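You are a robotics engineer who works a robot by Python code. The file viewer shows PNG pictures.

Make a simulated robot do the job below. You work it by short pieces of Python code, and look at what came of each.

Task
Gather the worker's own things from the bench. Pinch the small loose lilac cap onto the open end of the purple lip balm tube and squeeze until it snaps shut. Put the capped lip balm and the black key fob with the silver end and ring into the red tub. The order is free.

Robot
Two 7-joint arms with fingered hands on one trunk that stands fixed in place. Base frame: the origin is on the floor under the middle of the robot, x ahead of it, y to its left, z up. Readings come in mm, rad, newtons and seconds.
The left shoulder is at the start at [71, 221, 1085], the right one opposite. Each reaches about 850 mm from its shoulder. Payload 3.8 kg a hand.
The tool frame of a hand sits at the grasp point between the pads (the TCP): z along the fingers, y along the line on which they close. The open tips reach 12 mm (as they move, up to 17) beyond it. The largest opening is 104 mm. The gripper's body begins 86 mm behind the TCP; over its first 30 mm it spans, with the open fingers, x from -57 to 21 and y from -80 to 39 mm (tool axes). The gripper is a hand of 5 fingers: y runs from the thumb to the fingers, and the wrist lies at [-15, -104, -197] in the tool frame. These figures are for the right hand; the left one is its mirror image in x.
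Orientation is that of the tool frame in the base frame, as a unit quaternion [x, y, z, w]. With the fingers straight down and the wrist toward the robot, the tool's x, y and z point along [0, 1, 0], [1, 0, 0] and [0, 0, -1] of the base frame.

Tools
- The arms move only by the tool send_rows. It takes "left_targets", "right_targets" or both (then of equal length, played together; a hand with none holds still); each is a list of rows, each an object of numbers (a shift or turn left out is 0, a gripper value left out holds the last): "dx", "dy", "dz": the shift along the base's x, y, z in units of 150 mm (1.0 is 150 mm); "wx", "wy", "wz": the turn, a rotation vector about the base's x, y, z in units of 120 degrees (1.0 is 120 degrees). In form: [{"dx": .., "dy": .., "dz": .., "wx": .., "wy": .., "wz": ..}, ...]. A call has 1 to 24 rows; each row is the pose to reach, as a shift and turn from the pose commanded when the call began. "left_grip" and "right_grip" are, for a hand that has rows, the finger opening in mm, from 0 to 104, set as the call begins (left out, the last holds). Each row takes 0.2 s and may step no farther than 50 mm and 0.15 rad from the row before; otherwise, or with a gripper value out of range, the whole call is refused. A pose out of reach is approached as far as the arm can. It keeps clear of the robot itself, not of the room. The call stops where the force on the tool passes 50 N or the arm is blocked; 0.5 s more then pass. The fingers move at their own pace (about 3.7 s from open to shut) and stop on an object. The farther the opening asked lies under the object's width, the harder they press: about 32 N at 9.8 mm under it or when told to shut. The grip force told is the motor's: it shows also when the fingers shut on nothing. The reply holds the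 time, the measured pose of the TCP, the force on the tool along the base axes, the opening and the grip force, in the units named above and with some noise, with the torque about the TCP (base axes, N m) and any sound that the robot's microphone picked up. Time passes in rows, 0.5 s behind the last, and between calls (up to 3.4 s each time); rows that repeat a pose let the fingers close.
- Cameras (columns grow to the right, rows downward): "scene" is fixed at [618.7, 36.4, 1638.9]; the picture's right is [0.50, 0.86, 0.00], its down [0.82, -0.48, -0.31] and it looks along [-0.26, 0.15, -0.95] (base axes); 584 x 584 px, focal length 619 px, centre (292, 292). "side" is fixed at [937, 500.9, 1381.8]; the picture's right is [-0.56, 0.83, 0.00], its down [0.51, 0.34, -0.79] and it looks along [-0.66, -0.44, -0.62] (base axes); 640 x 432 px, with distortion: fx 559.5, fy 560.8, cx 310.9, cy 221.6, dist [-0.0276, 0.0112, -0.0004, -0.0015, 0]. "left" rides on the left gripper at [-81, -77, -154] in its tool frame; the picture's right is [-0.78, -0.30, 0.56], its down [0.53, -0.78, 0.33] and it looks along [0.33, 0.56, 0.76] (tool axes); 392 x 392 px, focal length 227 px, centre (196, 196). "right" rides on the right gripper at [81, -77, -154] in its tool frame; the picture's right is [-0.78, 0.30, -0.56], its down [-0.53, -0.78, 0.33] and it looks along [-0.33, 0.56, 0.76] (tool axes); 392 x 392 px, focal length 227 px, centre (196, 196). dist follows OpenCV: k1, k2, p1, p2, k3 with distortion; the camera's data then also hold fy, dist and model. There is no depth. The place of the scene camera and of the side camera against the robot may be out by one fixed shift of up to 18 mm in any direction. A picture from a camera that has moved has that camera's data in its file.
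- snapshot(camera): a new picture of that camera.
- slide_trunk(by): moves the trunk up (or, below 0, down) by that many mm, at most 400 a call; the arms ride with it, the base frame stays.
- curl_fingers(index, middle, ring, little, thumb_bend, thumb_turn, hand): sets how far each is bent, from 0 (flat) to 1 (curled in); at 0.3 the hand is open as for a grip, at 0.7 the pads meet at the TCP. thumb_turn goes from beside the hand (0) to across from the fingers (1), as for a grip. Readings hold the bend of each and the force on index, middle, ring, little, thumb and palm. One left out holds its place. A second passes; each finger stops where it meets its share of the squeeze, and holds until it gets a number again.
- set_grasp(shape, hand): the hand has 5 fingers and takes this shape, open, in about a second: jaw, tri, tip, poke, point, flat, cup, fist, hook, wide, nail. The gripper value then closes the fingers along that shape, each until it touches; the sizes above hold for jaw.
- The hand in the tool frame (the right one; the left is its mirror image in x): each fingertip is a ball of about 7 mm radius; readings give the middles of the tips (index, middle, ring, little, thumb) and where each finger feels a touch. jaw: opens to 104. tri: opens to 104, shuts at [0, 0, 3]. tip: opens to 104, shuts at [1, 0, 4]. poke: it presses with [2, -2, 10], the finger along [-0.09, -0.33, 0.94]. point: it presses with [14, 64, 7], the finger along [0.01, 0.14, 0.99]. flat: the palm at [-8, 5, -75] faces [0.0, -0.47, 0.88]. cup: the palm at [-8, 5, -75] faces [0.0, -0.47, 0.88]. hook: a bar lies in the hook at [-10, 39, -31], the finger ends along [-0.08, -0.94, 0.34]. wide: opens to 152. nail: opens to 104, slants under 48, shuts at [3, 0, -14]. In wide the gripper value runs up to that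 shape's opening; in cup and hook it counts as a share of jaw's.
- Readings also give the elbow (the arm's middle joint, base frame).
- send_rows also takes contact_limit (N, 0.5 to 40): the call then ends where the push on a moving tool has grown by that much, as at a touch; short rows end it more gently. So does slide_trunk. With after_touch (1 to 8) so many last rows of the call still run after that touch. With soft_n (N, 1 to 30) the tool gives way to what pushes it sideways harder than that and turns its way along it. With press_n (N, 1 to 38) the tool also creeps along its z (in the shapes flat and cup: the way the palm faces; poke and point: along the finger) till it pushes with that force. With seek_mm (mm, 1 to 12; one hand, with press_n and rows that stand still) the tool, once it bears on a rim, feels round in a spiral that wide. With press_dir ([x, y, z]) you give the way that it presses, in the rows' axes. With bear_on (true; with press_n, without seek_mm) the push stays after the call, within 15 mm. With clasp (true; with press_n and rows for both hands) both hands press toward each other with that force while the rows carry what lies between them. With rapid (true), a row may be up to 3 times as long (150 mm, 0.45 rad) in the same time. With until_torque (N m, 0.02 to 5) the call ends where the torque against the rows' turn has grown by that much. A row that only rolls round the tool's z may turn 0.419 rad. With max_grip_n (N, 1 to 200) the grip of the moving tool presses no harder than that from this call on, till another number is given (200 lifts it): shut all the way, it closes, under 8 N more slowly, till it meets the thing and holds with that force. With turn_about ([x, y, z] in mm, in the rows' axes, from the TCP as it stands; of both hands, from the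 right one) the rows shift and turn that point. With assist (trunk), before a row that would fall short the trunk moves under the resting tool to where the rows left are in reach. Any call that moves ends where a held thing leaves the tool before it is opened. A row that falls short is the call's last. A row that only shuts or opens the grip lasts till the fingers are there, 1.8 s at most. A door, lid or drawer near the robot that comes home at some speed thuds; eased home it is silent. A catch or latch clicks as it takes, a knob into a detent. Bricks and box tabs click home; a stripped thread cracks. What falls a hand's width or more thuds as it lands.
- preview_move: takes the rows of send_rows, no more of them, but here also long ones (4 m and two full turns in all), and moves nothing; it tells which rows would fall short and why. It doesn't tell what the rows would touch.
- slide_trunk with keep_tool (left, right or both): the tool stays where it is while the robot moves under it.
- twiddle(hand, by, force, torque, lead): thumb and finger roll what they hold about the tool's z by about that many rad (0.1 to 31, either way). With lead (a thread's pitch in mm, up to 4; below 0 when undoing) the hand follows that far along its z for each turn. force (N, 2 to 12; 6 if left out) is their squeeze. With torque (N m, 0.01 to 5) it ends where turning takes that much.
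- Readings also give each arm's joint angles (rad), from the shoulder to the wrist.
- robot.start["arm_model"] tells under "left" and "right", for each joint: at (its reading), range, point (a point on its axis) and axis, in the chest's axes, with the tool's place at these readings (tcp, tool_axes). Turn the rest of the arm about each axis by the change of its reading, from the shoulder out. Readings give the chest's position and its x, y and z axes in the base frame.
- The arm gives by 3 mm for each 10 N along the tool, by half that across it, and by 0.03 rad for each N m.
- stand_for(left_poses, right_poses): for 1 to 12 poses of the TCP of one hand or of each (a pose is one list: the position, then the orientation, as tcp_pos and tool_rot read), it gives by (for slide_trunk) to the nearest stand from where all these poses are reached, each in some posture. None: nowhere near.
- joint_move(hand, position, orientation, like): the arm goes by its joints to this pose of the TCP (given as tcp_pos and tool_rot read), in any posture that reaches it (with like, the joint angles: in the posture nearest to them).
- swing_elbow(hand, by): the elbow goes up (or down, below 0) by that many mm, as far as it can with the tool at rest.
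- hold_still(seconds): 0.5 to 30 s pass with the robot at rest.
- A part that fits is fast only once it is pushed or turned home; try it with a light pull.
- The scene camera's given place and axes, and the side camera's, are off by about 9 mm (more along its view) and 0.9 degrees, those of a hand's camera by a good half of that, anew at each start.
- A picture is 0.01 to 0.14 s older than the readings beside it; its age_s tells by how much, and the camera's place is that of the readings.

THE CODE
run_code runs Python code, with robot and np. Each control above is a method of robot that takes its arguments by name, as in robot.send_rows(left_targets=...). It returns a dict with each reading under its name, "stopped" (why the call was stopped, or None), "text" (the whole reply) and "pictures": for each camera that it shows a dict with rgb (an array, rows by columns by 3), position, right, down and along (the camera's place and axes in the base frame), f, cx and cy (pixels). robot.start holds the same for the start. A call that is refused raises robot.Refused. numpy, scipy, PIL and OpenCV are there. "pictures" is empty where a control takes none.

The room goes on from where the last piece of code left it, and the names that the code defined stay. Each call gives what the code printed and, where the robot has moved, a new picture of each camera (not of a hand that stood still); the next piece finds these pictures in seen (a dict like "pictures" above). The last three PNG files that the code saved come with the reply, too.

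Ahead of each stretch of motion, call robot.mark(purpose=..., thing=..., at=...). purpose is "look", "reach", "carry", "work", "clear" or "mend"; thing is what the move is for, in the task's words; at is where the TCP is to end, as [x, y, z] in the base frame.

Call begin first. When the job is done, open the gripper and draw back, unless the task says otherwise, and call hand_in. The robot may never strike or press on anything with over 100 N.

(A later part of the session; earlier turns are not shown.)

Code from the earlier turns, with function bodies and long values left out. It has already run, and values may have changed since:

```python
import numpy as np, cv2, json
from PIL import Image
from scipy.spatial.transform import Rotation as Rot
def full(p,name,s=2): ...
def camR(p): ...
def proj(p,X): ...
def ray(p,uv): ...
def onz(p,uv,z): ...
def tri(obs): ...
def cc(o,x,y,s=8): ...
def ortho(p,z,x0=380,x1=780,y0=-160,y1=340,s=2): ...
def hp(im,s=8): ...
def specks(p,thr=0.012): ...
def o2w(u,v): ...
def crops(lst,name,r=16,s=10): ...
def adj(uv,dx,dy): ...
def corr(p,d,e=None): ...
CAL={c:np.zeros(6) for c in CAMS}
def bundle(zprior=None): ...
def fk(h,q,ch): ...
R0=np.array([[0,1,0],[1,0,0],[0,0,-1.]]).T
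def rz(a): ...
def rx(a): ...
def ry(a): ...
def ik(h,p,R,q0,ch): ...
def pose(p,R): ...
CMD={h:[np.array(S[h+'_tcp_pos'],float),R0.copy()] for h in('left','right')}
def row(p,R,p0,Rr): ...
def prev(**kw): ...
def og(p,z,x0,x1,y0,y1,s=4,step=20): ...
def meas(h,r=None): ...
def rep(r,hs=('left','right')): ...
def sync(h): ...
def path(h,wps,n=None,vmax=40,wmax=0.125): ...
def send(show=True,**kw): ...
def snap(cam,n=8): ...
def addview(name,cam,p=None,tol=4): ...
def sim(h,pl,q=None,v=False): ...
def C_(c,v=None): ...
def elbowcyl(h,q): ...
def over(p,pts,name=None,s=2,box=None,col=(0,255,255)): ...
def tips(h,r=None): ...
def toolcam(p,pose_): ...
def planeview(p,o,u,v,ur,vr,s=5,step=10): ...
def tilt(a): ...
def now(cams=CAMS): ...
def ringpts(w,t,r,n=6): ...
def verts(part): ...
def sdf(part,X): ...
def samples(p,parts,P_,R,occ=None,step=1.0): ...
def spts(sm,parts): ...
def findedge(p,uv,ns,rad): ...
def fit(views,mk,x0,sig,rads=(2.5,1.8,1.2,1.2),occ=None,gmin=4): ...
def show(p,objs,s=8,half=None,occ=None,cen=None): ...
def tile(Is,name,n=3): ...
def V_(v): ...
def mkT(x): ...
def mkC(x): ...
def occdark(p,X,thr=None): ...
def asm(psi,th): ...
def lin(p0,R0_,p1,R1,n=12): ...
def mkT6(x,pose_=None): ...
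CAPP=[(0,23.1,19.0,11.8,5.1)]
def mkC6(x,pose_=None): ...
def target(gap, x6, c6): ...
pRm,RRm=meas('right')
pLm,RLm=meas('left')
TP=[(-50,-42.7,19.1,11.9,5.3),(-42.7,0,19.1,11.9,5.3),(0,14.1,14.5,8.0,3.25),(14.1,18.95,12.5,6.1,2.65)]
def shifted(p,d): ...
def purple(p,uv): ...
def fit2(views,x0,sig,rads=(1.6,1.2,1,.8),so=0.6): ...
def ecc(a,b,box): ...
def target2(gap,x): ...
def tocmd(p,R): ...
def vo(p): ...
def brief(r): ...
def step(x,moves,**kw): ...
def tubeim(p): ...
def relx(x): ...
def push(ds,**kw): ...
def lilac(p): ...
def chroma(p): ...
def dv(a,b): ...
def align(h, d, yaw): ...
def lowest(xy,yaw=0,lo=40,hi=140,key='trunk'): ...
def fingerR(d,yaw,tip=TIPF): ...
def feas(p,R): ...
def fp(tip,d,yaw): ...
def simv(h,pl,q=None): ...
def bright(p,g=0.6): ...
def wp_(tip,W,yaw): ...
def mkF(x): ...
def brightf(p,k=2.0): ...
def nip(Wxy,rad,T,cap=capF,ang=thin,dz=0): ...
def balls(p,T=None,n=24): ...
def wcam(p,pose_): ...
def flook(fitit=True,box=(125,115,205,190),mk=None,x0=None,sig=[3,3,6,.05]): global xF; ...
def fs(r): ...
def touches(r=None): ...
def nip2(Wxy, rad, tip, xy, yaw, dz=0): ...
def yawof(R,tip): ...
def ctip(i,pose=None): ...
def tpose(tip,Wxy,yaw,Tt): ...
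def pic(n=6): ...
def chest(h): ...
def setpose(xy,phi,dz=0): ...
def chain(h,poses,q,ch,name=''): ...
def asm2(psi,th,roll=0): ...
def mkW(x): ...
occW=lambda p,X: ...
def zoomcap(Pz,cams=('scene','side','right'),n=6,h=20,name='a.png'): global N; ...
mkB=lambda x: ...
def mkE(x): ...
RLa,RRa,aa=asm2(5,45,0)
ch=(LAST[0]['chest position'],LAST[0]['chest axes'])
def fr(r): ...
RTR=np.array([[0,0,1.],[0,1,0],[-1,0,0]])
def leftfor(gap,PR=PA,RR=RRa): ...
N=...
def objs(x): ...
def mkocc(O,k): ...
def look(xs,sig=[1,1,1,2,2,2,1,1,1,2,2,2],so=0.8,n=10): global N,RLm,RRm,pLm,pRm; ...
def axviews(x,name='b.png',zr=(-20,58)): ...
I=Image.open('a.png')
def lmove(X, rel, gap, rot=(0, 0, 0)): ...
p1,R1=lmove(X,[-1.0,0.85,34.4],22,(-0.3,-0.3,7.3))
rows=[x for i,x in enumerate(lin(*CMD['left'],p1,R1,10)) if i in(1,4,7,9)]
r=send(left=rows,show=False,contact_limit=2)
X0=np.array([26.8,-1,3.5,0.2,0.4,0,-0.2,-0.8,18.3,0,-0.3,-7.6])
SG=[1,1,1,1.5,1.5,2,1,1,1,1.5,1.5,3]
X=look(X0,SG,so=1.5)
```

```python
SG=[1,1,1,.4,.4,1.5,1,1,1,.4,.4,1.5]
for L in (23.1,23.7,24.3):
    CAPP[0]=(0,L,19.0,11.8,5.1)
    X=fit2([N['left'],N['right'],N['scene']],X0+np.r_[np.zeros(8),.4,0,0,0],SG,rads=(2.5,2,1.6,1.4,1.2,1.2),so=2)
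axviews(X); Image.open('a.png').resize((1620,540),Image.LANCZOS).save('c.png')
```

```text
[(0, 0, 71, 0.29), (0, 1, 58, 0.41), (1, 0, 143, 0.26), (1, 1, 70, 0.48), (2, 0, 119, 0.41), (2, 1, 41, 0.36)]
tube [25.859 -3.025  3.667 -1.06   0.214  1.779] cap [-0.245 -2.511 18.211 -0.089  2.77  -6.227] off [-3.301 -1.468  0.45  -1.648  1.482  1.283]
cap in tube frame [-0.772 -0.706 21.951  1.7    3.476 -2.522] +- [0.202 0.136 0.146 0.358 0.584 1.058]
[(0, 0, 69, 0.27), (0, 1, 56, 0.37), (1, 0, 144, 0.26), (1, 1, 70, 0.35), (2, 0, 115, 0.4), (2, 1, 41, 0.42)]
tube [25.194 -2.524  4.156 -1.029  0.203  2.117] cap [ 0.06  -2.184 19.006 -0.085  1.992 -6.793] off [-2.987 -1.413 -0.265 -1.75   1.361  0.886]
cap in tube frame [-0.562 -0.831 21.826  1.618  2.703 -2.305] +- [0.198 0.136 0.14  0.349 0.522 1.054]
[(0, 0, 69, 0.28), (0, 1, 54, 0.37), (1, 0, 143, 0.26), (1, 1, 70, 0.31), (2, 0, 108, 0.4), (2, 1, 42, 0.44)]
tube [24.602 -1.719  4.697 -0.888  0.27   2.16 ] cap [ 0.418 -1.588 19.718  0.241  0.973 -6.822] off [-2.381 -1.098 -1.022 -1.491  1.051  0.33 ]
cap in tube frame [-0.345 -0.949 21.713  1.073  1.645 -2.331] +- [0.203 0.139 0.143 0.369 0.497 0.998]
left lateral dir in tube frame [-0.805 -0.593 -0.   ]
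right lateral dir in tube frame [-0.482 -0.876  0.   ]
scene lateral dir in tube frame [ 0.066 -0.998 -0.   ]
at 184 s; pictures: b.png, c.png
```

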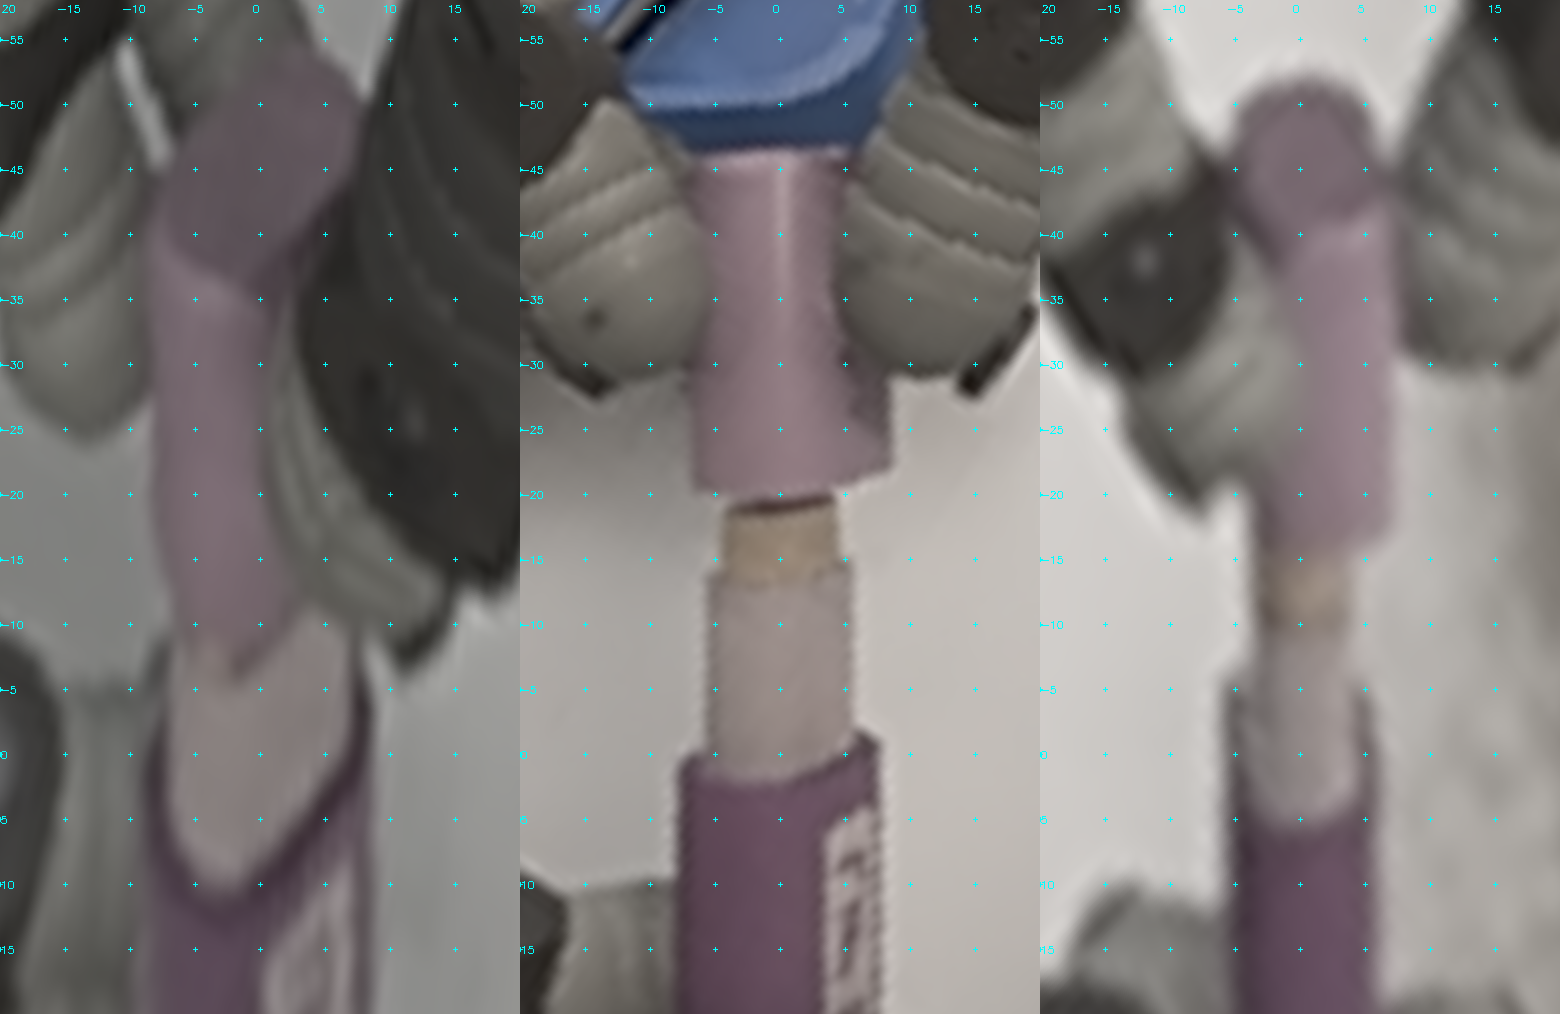

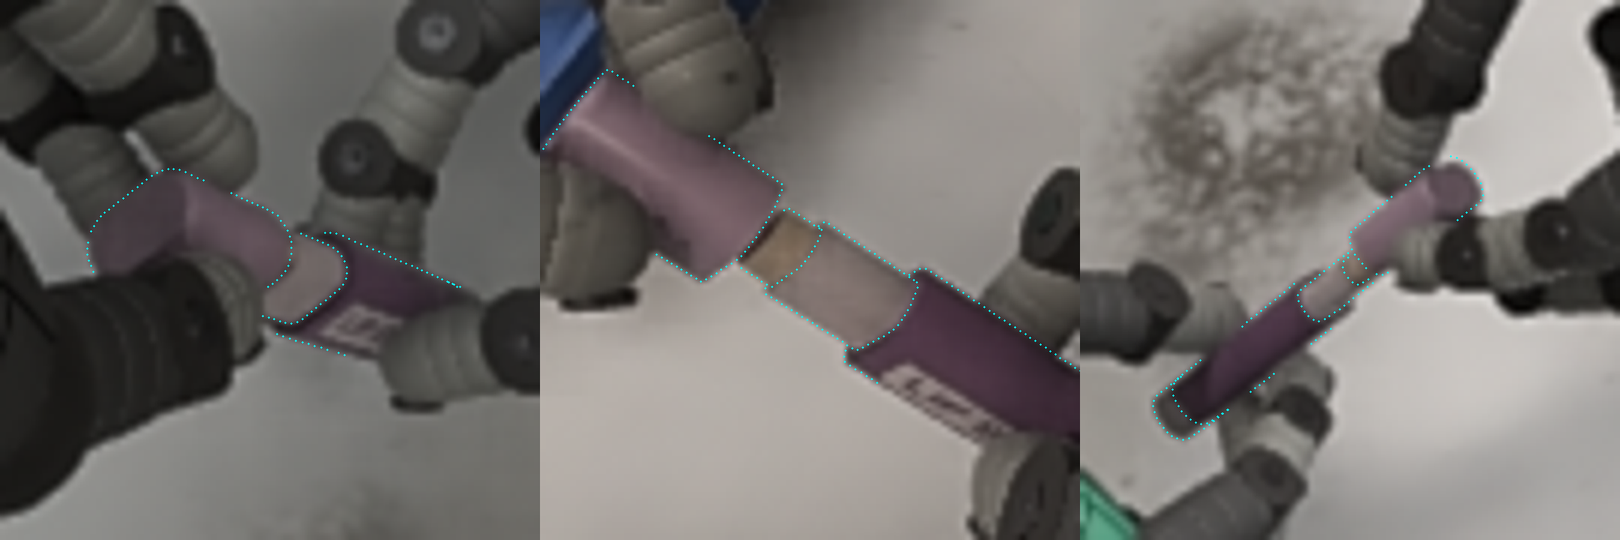

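```python
CAPP[0]=(0,23.9,19.0,11.8,5.1)
rel=[-0.5,-0.9,21.6]; rot=(0.8,1.2,-1.5)
rows=[lmove(X,rel,g,rot) for g in (21,19.8,18.2,16.6)]
r=send(left=rows,show=False,contact_limit=1.5); T=fs(r); TR=fr(r); print(r['left_contact_force'])
X0=np.array([25.8,-1.5,3.9,-0.5,0.3,1.5,0,-1.3,19.0,0,0.8,-7.0]); SG=[1,1,1,.6,.6,1.5,1,1,1,.6,.6,1.5]
X=look(X0,SG,so=2); axviews(X); Image.open('a.png').resize((1620,540),Image.LANCZOS).save('c.png')
```

```text
left err [ 0.185 -0.527 -0.319] [ 0.169  0.067 -0.031]
184.9 None bend [0.68, 0.68, 1.0] F [3.8, 3.3, 0.0] [-8.2  9.1  4.   8.5  9.8  4. ] r [232.3 231.5] d 16.7 [[-5.6, 5.0, 4.0], [8.0, 5.8, 3.8], None, None, [-0.3, -5.9, 3.0]] None [541.3, 146.1, 840.4]
184.9 None R F [6.8, 7.1, 0.1, 0.0, 13.9, 0.0] 13.8 w 6.2 [  9.2  10.7   4.3  -9.   10.9   3.6  -0.6 -10.9   2.5] [[9.3, 6.0, 4.0], [-9.3, 6.5, 3.9], None, None, [0.0, -6.3, 2.7]] [0.8, 0.0, -0.3] [544.8, 100.7, 800.6] ["left joints allow a turn about the tool's z of: [3.316, -2.443]"]
[0.2, -0.1, -0.4]
[(0, 0, 59, 0.23), (0, 1, 54, 0.19), (1, 0, 127, 0.23), (1, 1, 66, 0.25), (2, 0, 90, 0.33), (2, 1, 44, 0.34)]
tube [24.56  -2.02   4.686 -0.007  0.12   2.547] cap [ 0.384 -1.534 18.836  0.088  1.833 -7.078] off [-1.752 -0.902 -1.195 -1.098  1.049 -0.047]
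cap in tube frame [ 0.669  0.691 16.982 -0.328  1.404 -0.887] +- [0.192 0.134 0.127 0.396 0.492 1.027]
left lateral dir in tube frame [-0.783 -0.621  0.   ]
right lateral dir in tube frame [-0.483 -0.876 -0.   ]
scene lateral dir in tube frame [ 0.071 -0.997  0.   ]
at 185 s; pictures: scene, left, side, b.png, c.png
```

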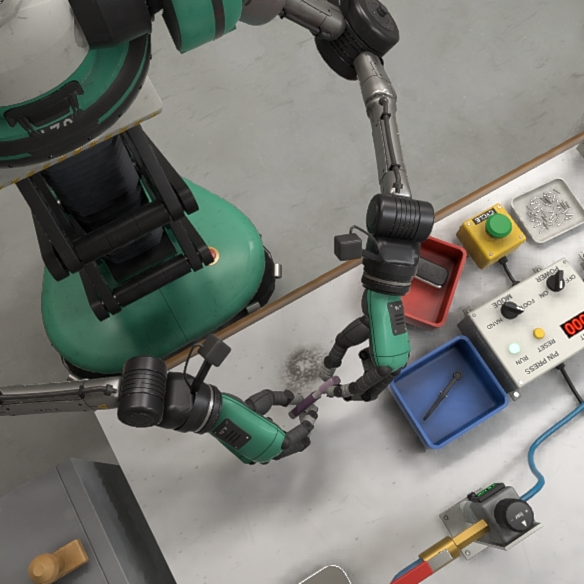

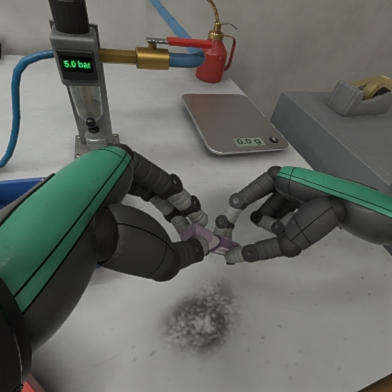

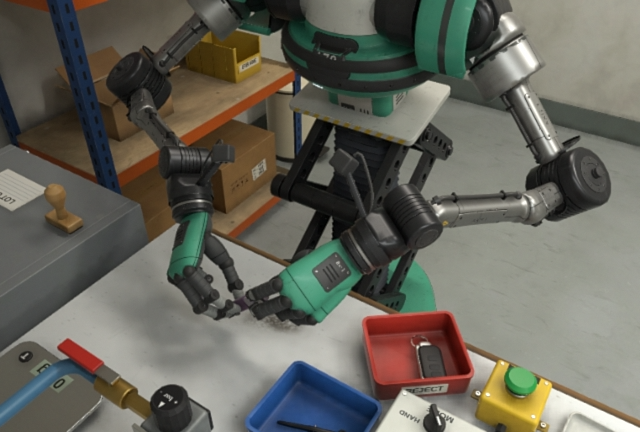

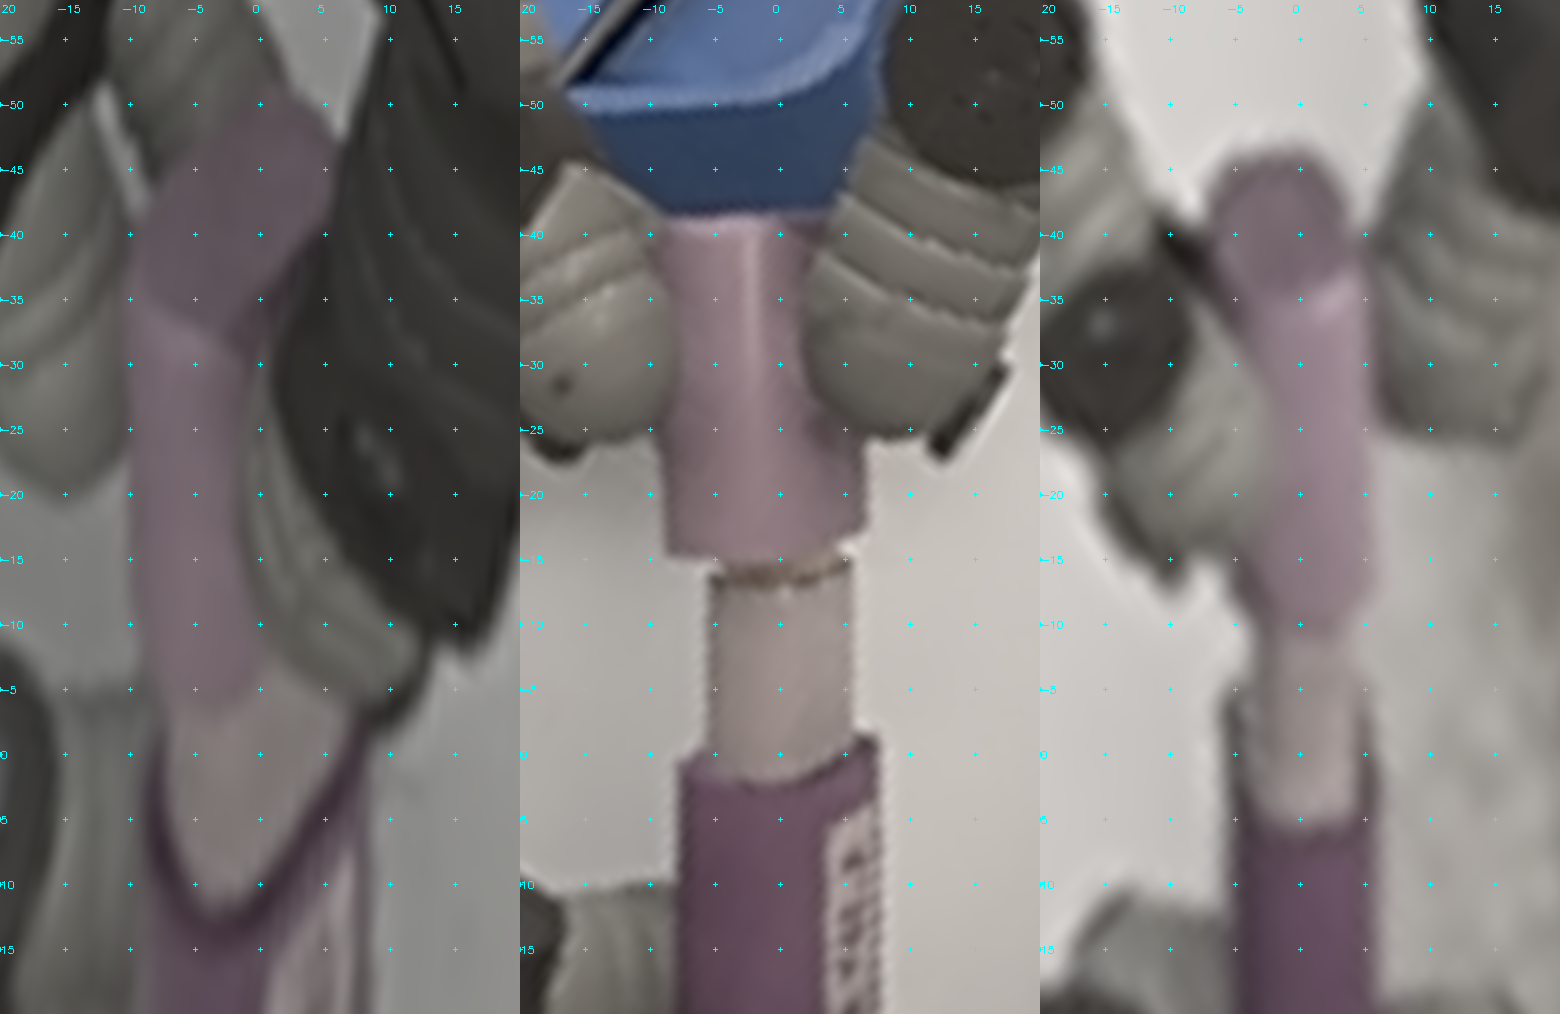

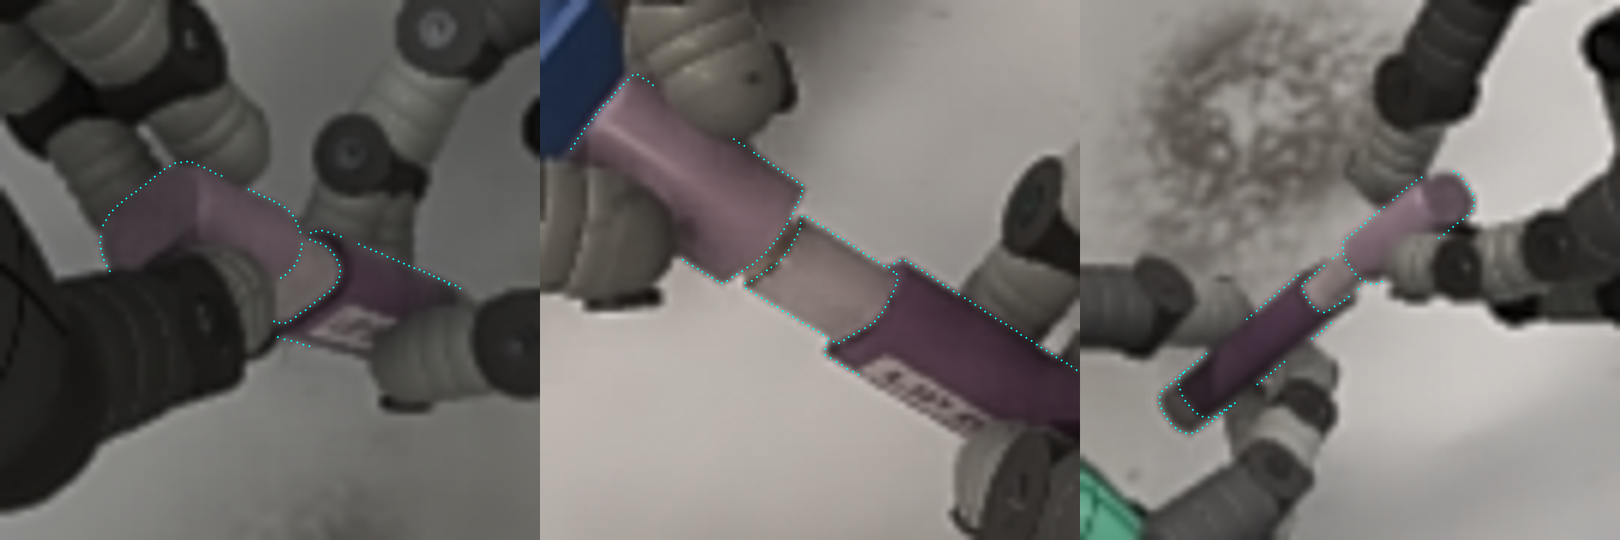

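```python
rel=[0.5,0.55,16.7]
rows=[lmove(X,rel,g) for g in (16,14.8,13.6,12.4)]
r=send(left=rows,show=False,contact_limit=1.5); T=fs(r); TR=fr(r); print(r['left_contact_force'])
X=look(X0,SG,so=2); axviews(X)
```

```text
left err [ 0.625 -3.067 -1.356] [ 0.1    0.079 -0.214]
186.2 None bend [0.68, 0.68, 1.0] F [3.9, 3.3, 0.0] [-8.2  9.1  4.   8.5  9.8  4. ] r [232.3 231.5] d 16.7 [[-5.0, 5.5, 3.7], [8.0, 5.1, 4.4], None, None, [-0.3, -5.9, 2.6]] None [541.4, 140.8, 836.0]
186.2 None R F [6.6, 7.1, 0.0, 0.0, 13.7, 0.1] 13.9 w 6.2 [  9.2  10.7   4.3  -9.   10.9   3.6  -0.6 -10.9   2.5] [[8.7, 5.1, 4.4], [-9.0, 6.3, 4.8], None, None, [0.2, -6.0, 3.3]] [0.5, -0.7, -1.3] [544.8, 100.7, 800.6] ["left joints allow a turn about the tool's z of: [3.316, -2.443]"]
[-0.3, 0.0, 0.0]
[(0, 0, 43, 0.19), (0, 1, 56, 0.21), (1, 0, 102, 0.19), (1, 1, 63, 0.25), (2, 0, 91, 0.32), (2, 1, 38, 0.38)]
tube [24.313 -2.577  4.988  0.147 -0.02   3.145] cap [ 1.226 -2.257 17.01  -0.421  1.417 -7.29 ] off [-1.391 -0.197 -1.14  -1.737  1.206  0.118]
cap in tube frame [ 0.67   0.263 12.2   -0.14   1.035 -1.387] +- [0.203 0.143 0.155 0.449 0.52  1.092]
left lateral dir in tube frame [-0.791 -0.611 -0.   ]
right lateral dir in tube frame [-0.488 -0.873 -0.   ]
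scene lateral dir in tube frame [ 0.063 -0.998  0.   ]
at 186 s; pictures: scene, left, side, b.png
```

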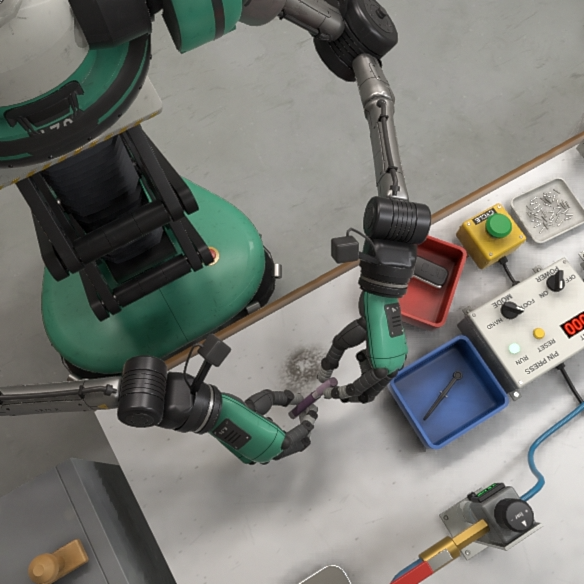

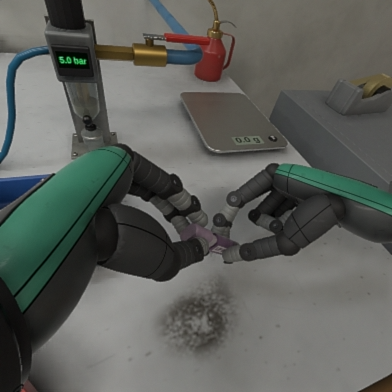

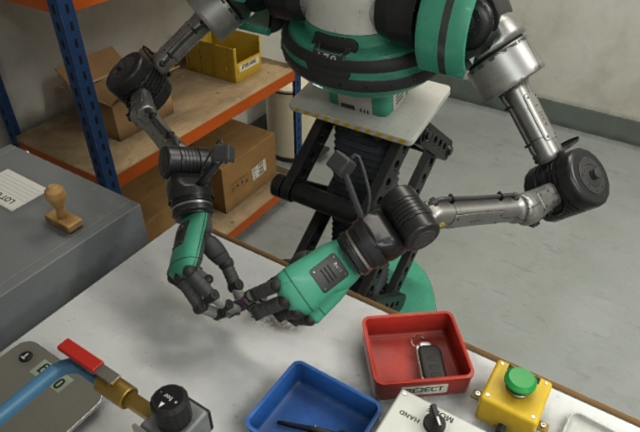

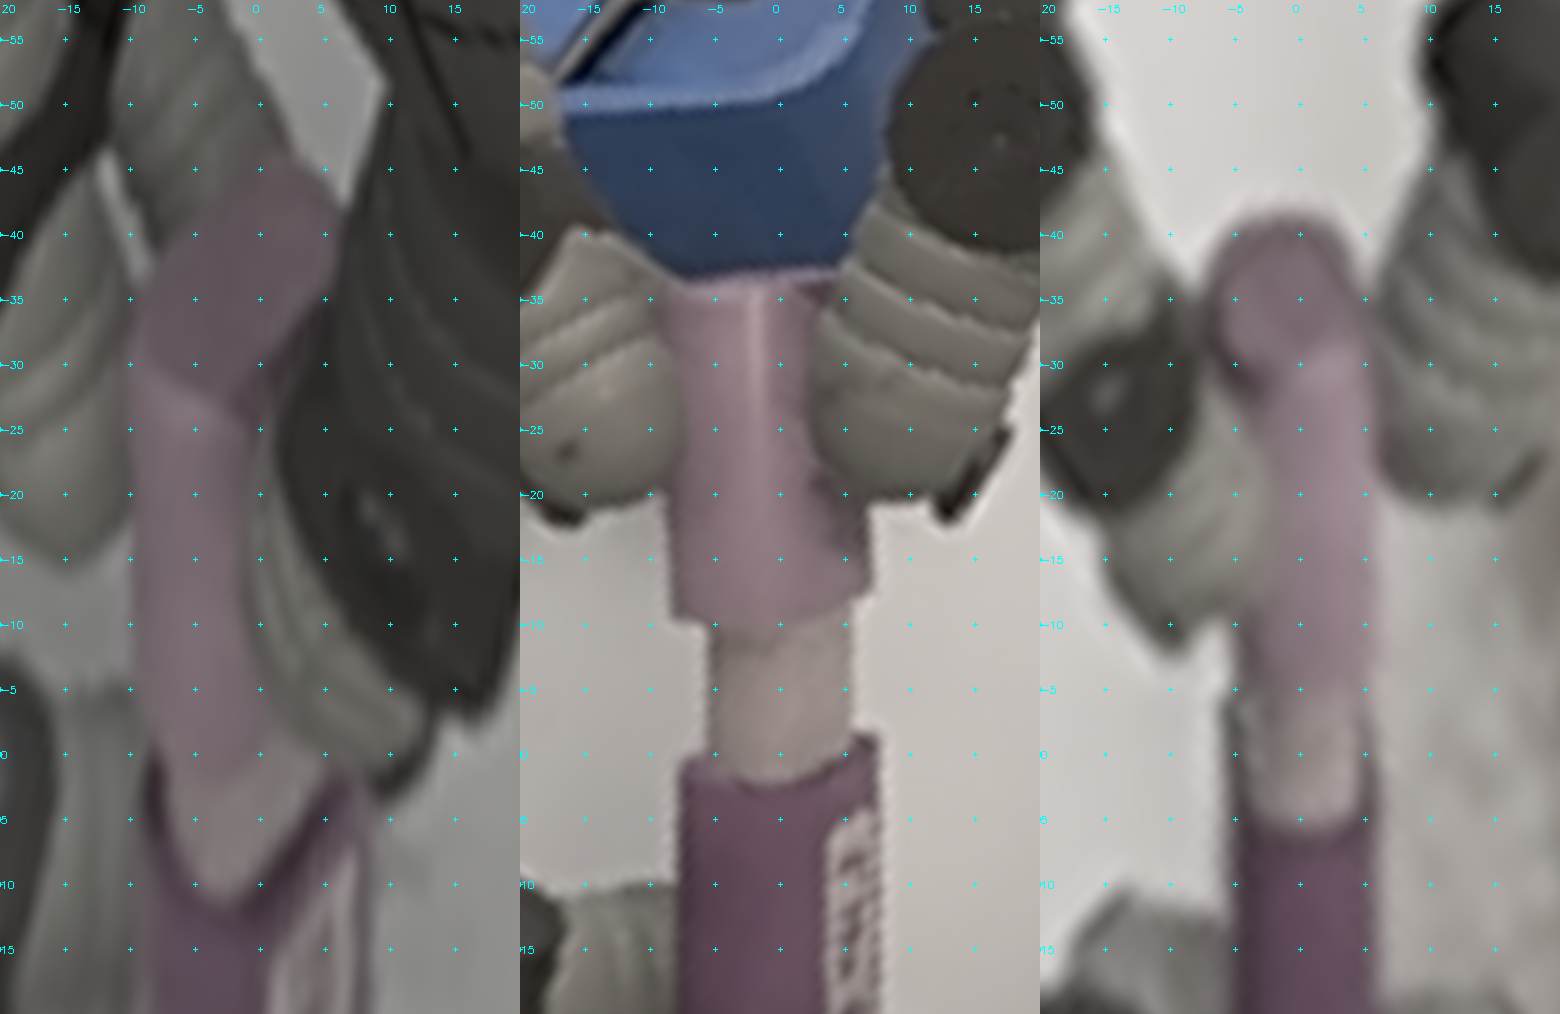

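```python
rel=[0.3,0.2,11.8]
rows=[lmove(X,rel,g) for g in (9.5,7,5,3.8,2.9,2.1,1.4,0.8)]
r=send(left=rows,show=False,contact_limit=1.5); T=fs(r); TR=fr(r); print(r['left_contact_force'])
X0[[0,8]]=[25,18]
X=look(X0,SG,so=2); axviews(X,zr=(-30,45))
```

```text
left err [ 0.369 -1.541  0.666] [ 0.169  0.067 -0.031]
188.2 None bend [0.68, 0.68, 1.0] F [3.6, 3.4, 0.0] [-8.2  9.1  4.   8.5  9.8  4. ] r [232.3 231.5] d 16.7 [[-5.9, 4.8, 4.0], [8.3, 5.3, 4.6], None, None, [0.6, -6.9, 3.1]] None [541.6, 134.7, 830.1]
188.2 None R F [6.9, 7.1, 0.1, 0.1, 13.9, 0.1] 13.6 w 6.2 [  9.2  10.7   4.3  -8.6   9.9   4.5  -0.6 -10.9   2.5] [[9.1, 6.6, 4.3], [-8.8, 5.3, 3.8], None, None, [0.4, -6.4, 2.5]] [0.2, -0.1, -0.8] [544.8, 100.6, 800.5] ["left joints allow a turn about the tool's z of: [3.316, -2.443]"]
[-0.8, 0.4, 0.4]
[(0, 0, 27, 0.29), (0, 1, 57, 0.24), (1, 0, 53, 0.26), (1, 1, 64, 0.33), (2, 0, 74, 0.3), (2, 1, 38, 0.34)]
tube [24.916 -2.301  3.928 -0.166 -0.015  5.197] cap [ 0.843 -1.608 18.273 -0.592  2.89  -6.64 ] off [-2.782 -0.405 -0.995 -0.78   1.281  0.057]
cap in tube frame [ 0.131  0.313  1.988  0.644  2.534 -3.97 ] +- [0.295 0.199 0.322 0.512 0.649 1.409]
left lateral dir in tube frame [-0.817 -0.576 -0.   ]
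right lateral dir in tube frame [-0.523 -0.852 -0.   ]
scene lateral dir in tube frame [ 0.023 -1.     0.   ]
at 188 s; pictures: scene, left, side, b.png
```

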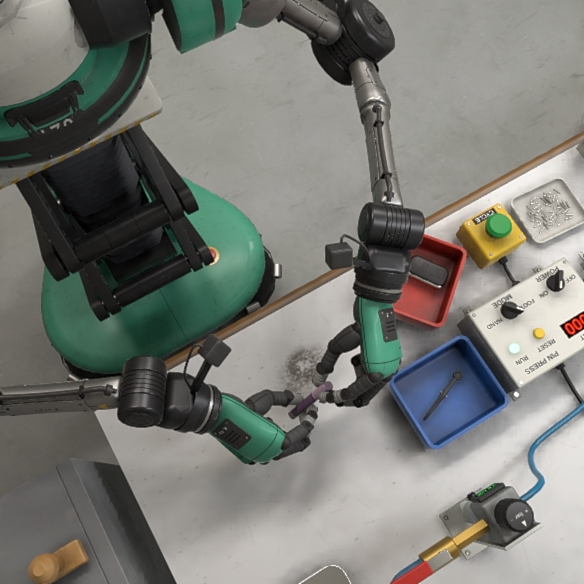

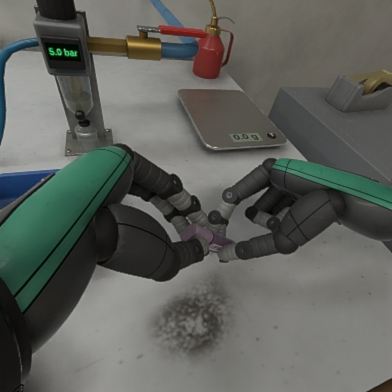

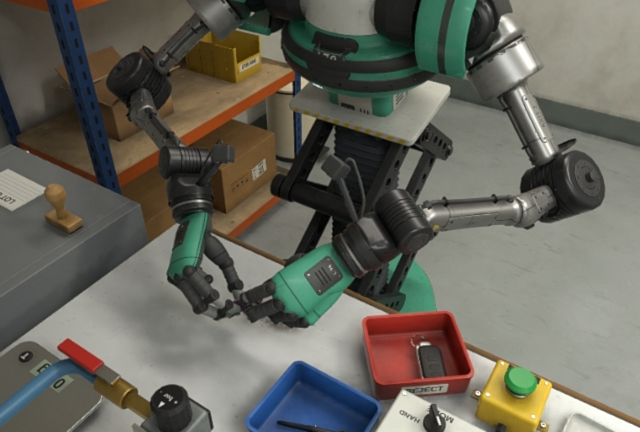

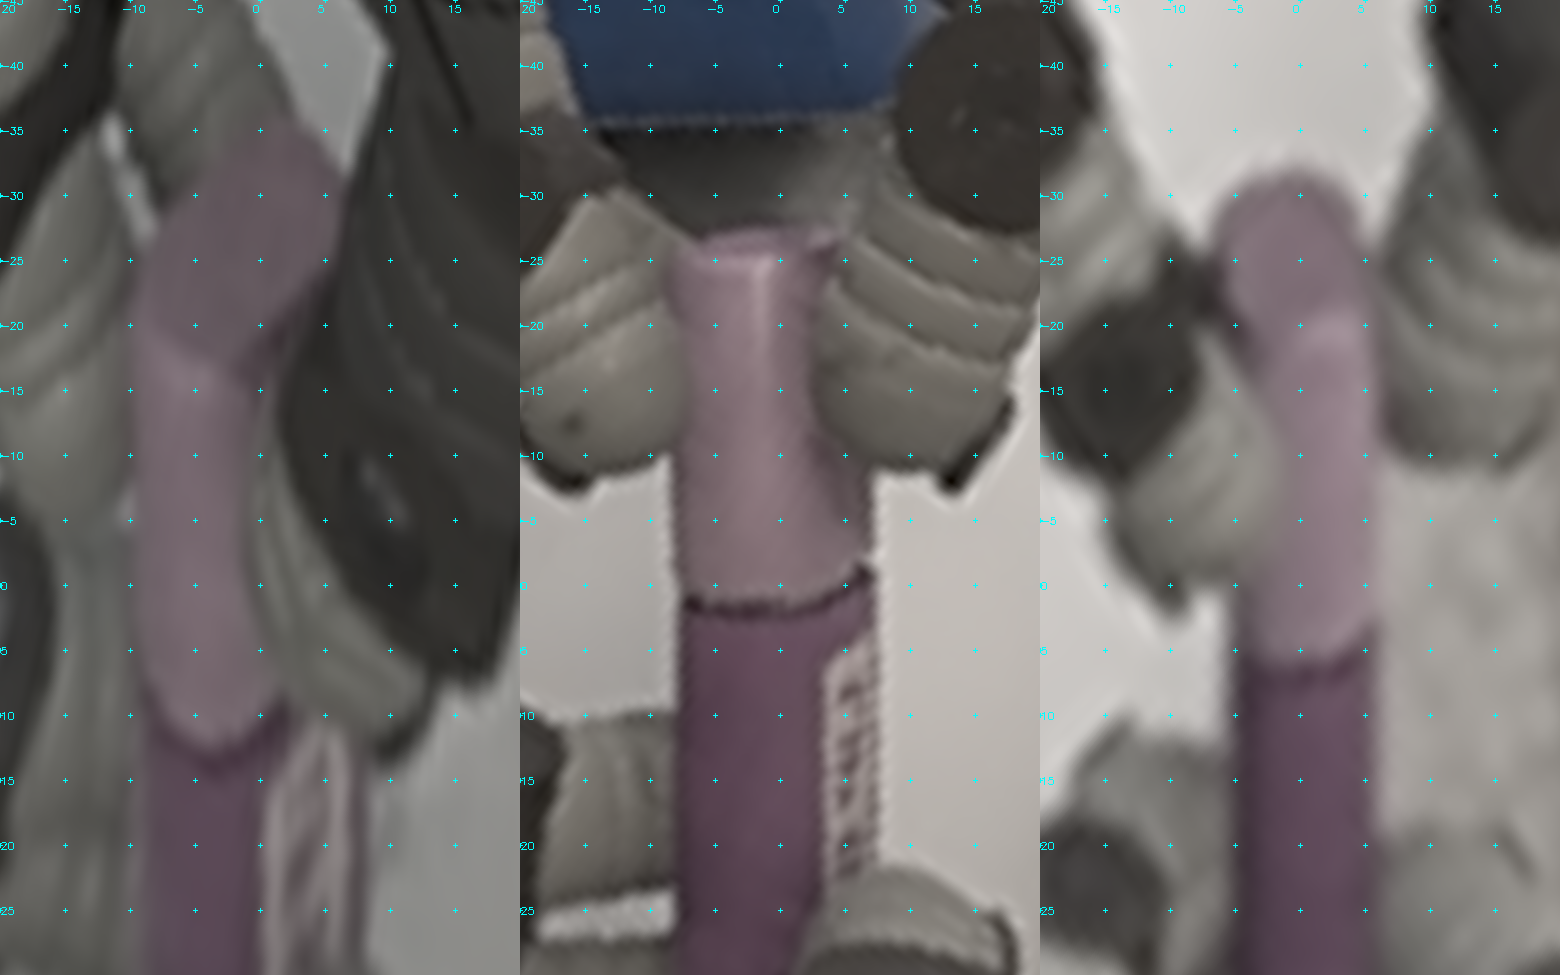

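```python
NPRE=dict(N)
p0,R0c=CMD['left']; PW=np.array([520,275,865.]); RW=rz(-5)@rx(-38)@R0
robot.mark(purpose="clear",thing="lilac cap",at=[float(v) for v in PW])
r=send(left=[(p0,R0c)]*3+[(p0+aa*s,R0c) for s in (4,14,30)],show=False,left_grip=36); T=fs(r); TR=fr(r)
NREL=corr(snap('right',12),CAL['right'])
u=proj(NREL,objs(X)[0][1])[0].astype(int); box=(u[0]-40,u[1]-35,u[0]+40,u[1]+35)
tile([over(NPRE['right'],[],None,10,box),over(NREL,[],None,10,box)],'a.png',2)
```

```text
left err [ 1.218 -0.373  0.553] [ 0.1    0.079 -0.214]
190.9 None bend [0.56, 0.56, 0.95] F [0.0, 0.1, 0.0] [-8.9 24.4  4.5  8.9 24.7  4. ] r [240.6 239.2] d 17.8 None None [540.6, 157.0, 851.2]
190.9 None R F [6.7, 7.3, 0.0, 0.1, 13.9, 0.0] 14.0 w 6.2 [  9.2  10.7   4.3  -8.9  10.7   4.6  -0.6 -10.9   2.5] [[9.7, 6.1, 4.1], [-8.8, 6.2, 4.1], None, None, [0.3, -5.9, 2.5]] [0.1, 0.2, -0.7] [544.8, 100.7, 800.6] ["left joints allow a turn about the tool's z of: [3.316, -2.618]"]
at 191 s; pictures: scene, left, side, a.png
```

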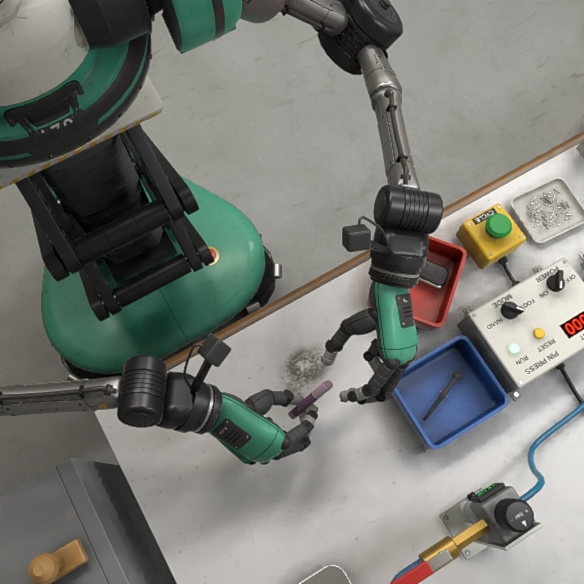

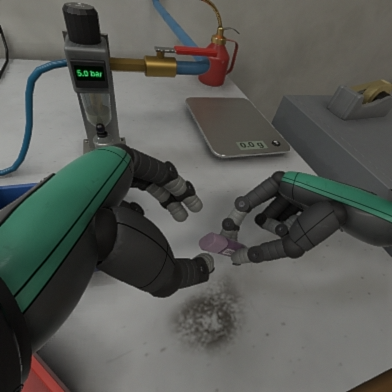

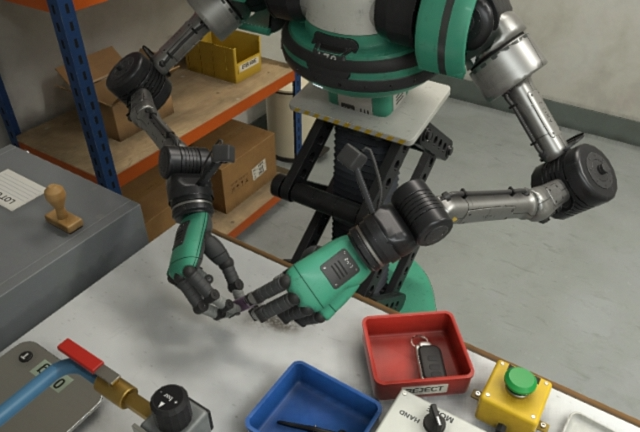

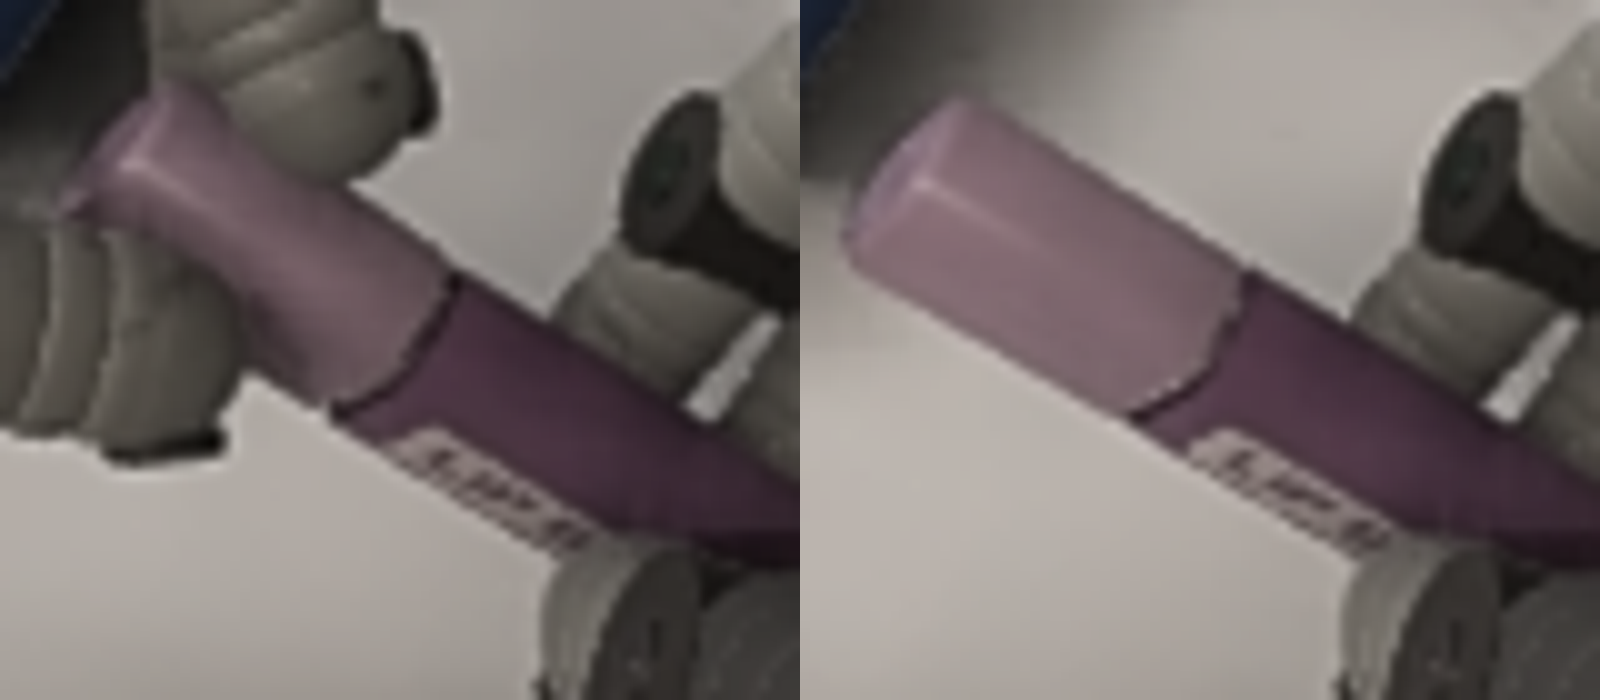

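```python
PD=np.array([550,85,763.6]); RD=rz(-10)@R0
robot.mark(purpose="carry",thing="lip balm tube with loose cap",at=[float(v) for v in PD])
err=meas('right')[0]-CMD['right'][0]; print(err)
rl=path('left',[(PW,RW)],n=8); rl+=[rl[-1]]*5
rr=[tuple(CMD['right'])]*2+path('right',[(PD+[0,0,3.5],RD)],n=11)
pv=prev(left=rl,right=rr); print(pv); qr=sim('right',rr)
chain('right',[([552,99,764],rz(80)@R0)],qr,ch)
if pv.startswith('every'):
    r=send(left=rl,right=rr,show=False); TR=fr(r)
    zoomcap(PD+[3,14,0],('right','side','left'),h=50)
```

```text
[-0.2  0.7  3.6]
every row is in reach
left fingertips at the last pose, as now bent (base frame): [[544.0, 262.0, 868.0], [546.0, 277.0, 857.0], [518.0, 328.0, 894.0], [517.0, 342.0, 892.0], [494.0, 275.0, 863.0]]
right fingertips at the last pose, as now bent (base frame): [[560.0, 92.0, 765.0], [558.0, 74.0, 765.0], [539.0, 61.0, 834.0], [537.0, 50.0, 840.0], [538.0, 87.0, 766.0]]
right [ 1.34  0.11 -1.42  1.47  0.47 -1.56  1.48] maxerr 0.0 elbow [ 337. -223.  963.] wrist [445.  88. 964.]
    right [ 1.37  0.23 -1.34  1.25  1.46 -0.98 -0.52] err 0.0 E [ 341. -261.  977.] W [549.  -6. 961.]
left err [ 0.6 -1.3  0.7] [ 0.171 -0.238 -0.148]
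right err [-1.4  0.4  2.2] [-0.292 -0.544  0.022]
193.9 None R F [7.2, 7.2, 0.0, 0.0, 14.4, 0.1] 13.9 w 6.8 [  9.2  10.7   4.3 -10.4   9.7   2.9  -0.6 -10.9   2.5] [[8.9, 6.0, 4.5], [-9.6, 5.0, 3.2], None, None, [-0.3, -5.7, 2.5]] [0.8, 0.5, -0.6] [548.6, 85.4, 769.3] ["left joints allow a turn about the tool's z of: [1.92, -3.316]", "right joints allow a turn about the tool's z of: [1.047, -2.443]"]
at 194 s; pictures: scene, right, left, side, a.png
```

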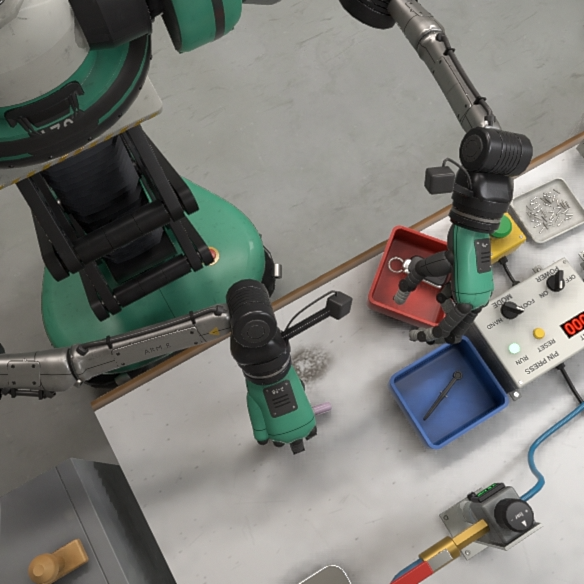

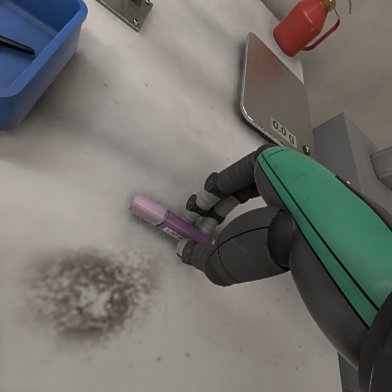

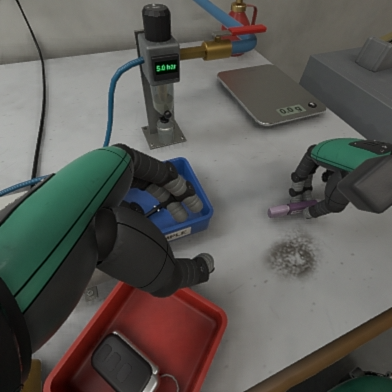

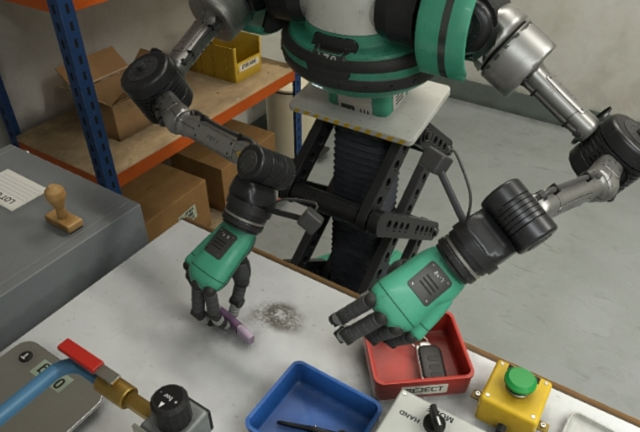

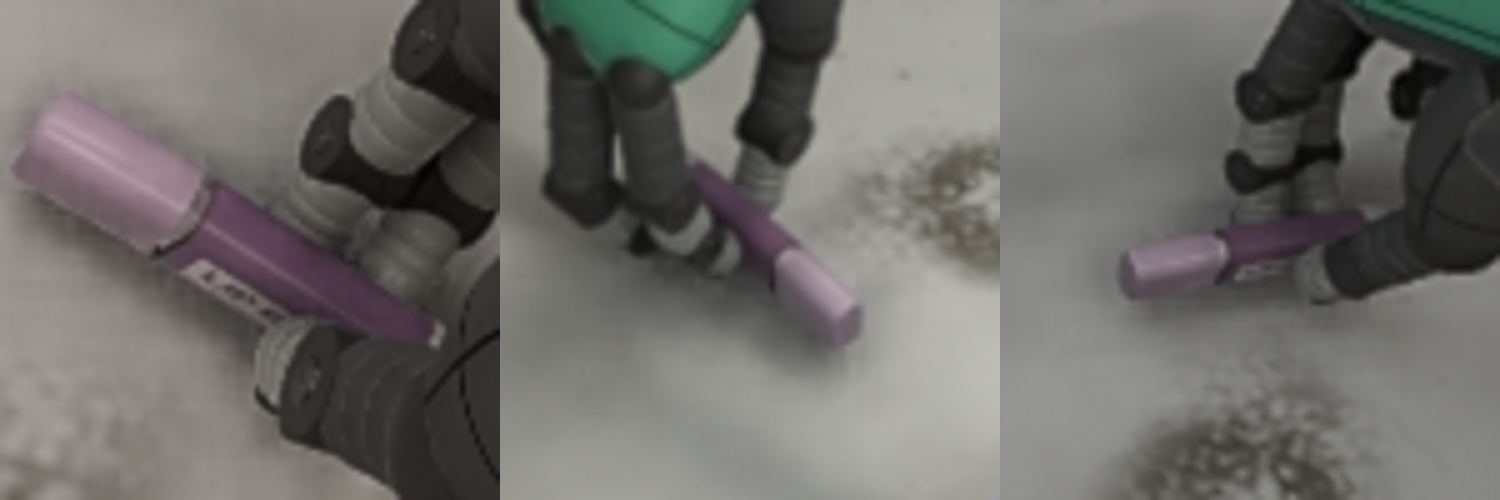

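```python
p0,R0c=CMD['right']
r=send(right=[(p0+[0,0,-z],R0c) for z in (2,4,5.3,6.0,6.5)],show=False,contact_limit=1.5); TR=fr(r)
zoomcap(PD+[3,14,0],('right','side','left'),h=50)
```

```text
right err [ 0.  -0.9  3.6] [-0.204 -0.47   0.183]
195.3 stopped in row 5 (right hand): the force on the tool changed by as much as was asked; the commanded pose now lies on the row's line, as far along as the tool got R F [7.1, 6.9, 0.0, 0.0, 14.3, 0.0] 13.9 w 6.6 [  9.2  10.7   4.3  -8.8  10.6   4.   -0.6 -10.9   2.5] [[9.0, 6.6, 3.2], [-9.0, 6.1, 4.0], None, None, [-0.7, -5.2, 3.6]] [0.4, -0.1, 0.6] [550.0, 84.1, 764.2] ["right joints allow a turn about the tool's z of: [1.047, -2.443]", "stopped in row 5 (right hand): the force on the tool changed by as much as was asked; the commanded pose now lies on the row's line, as far along as the tool got"]
at 195 s; pictures: scene, right, side, a.png
```

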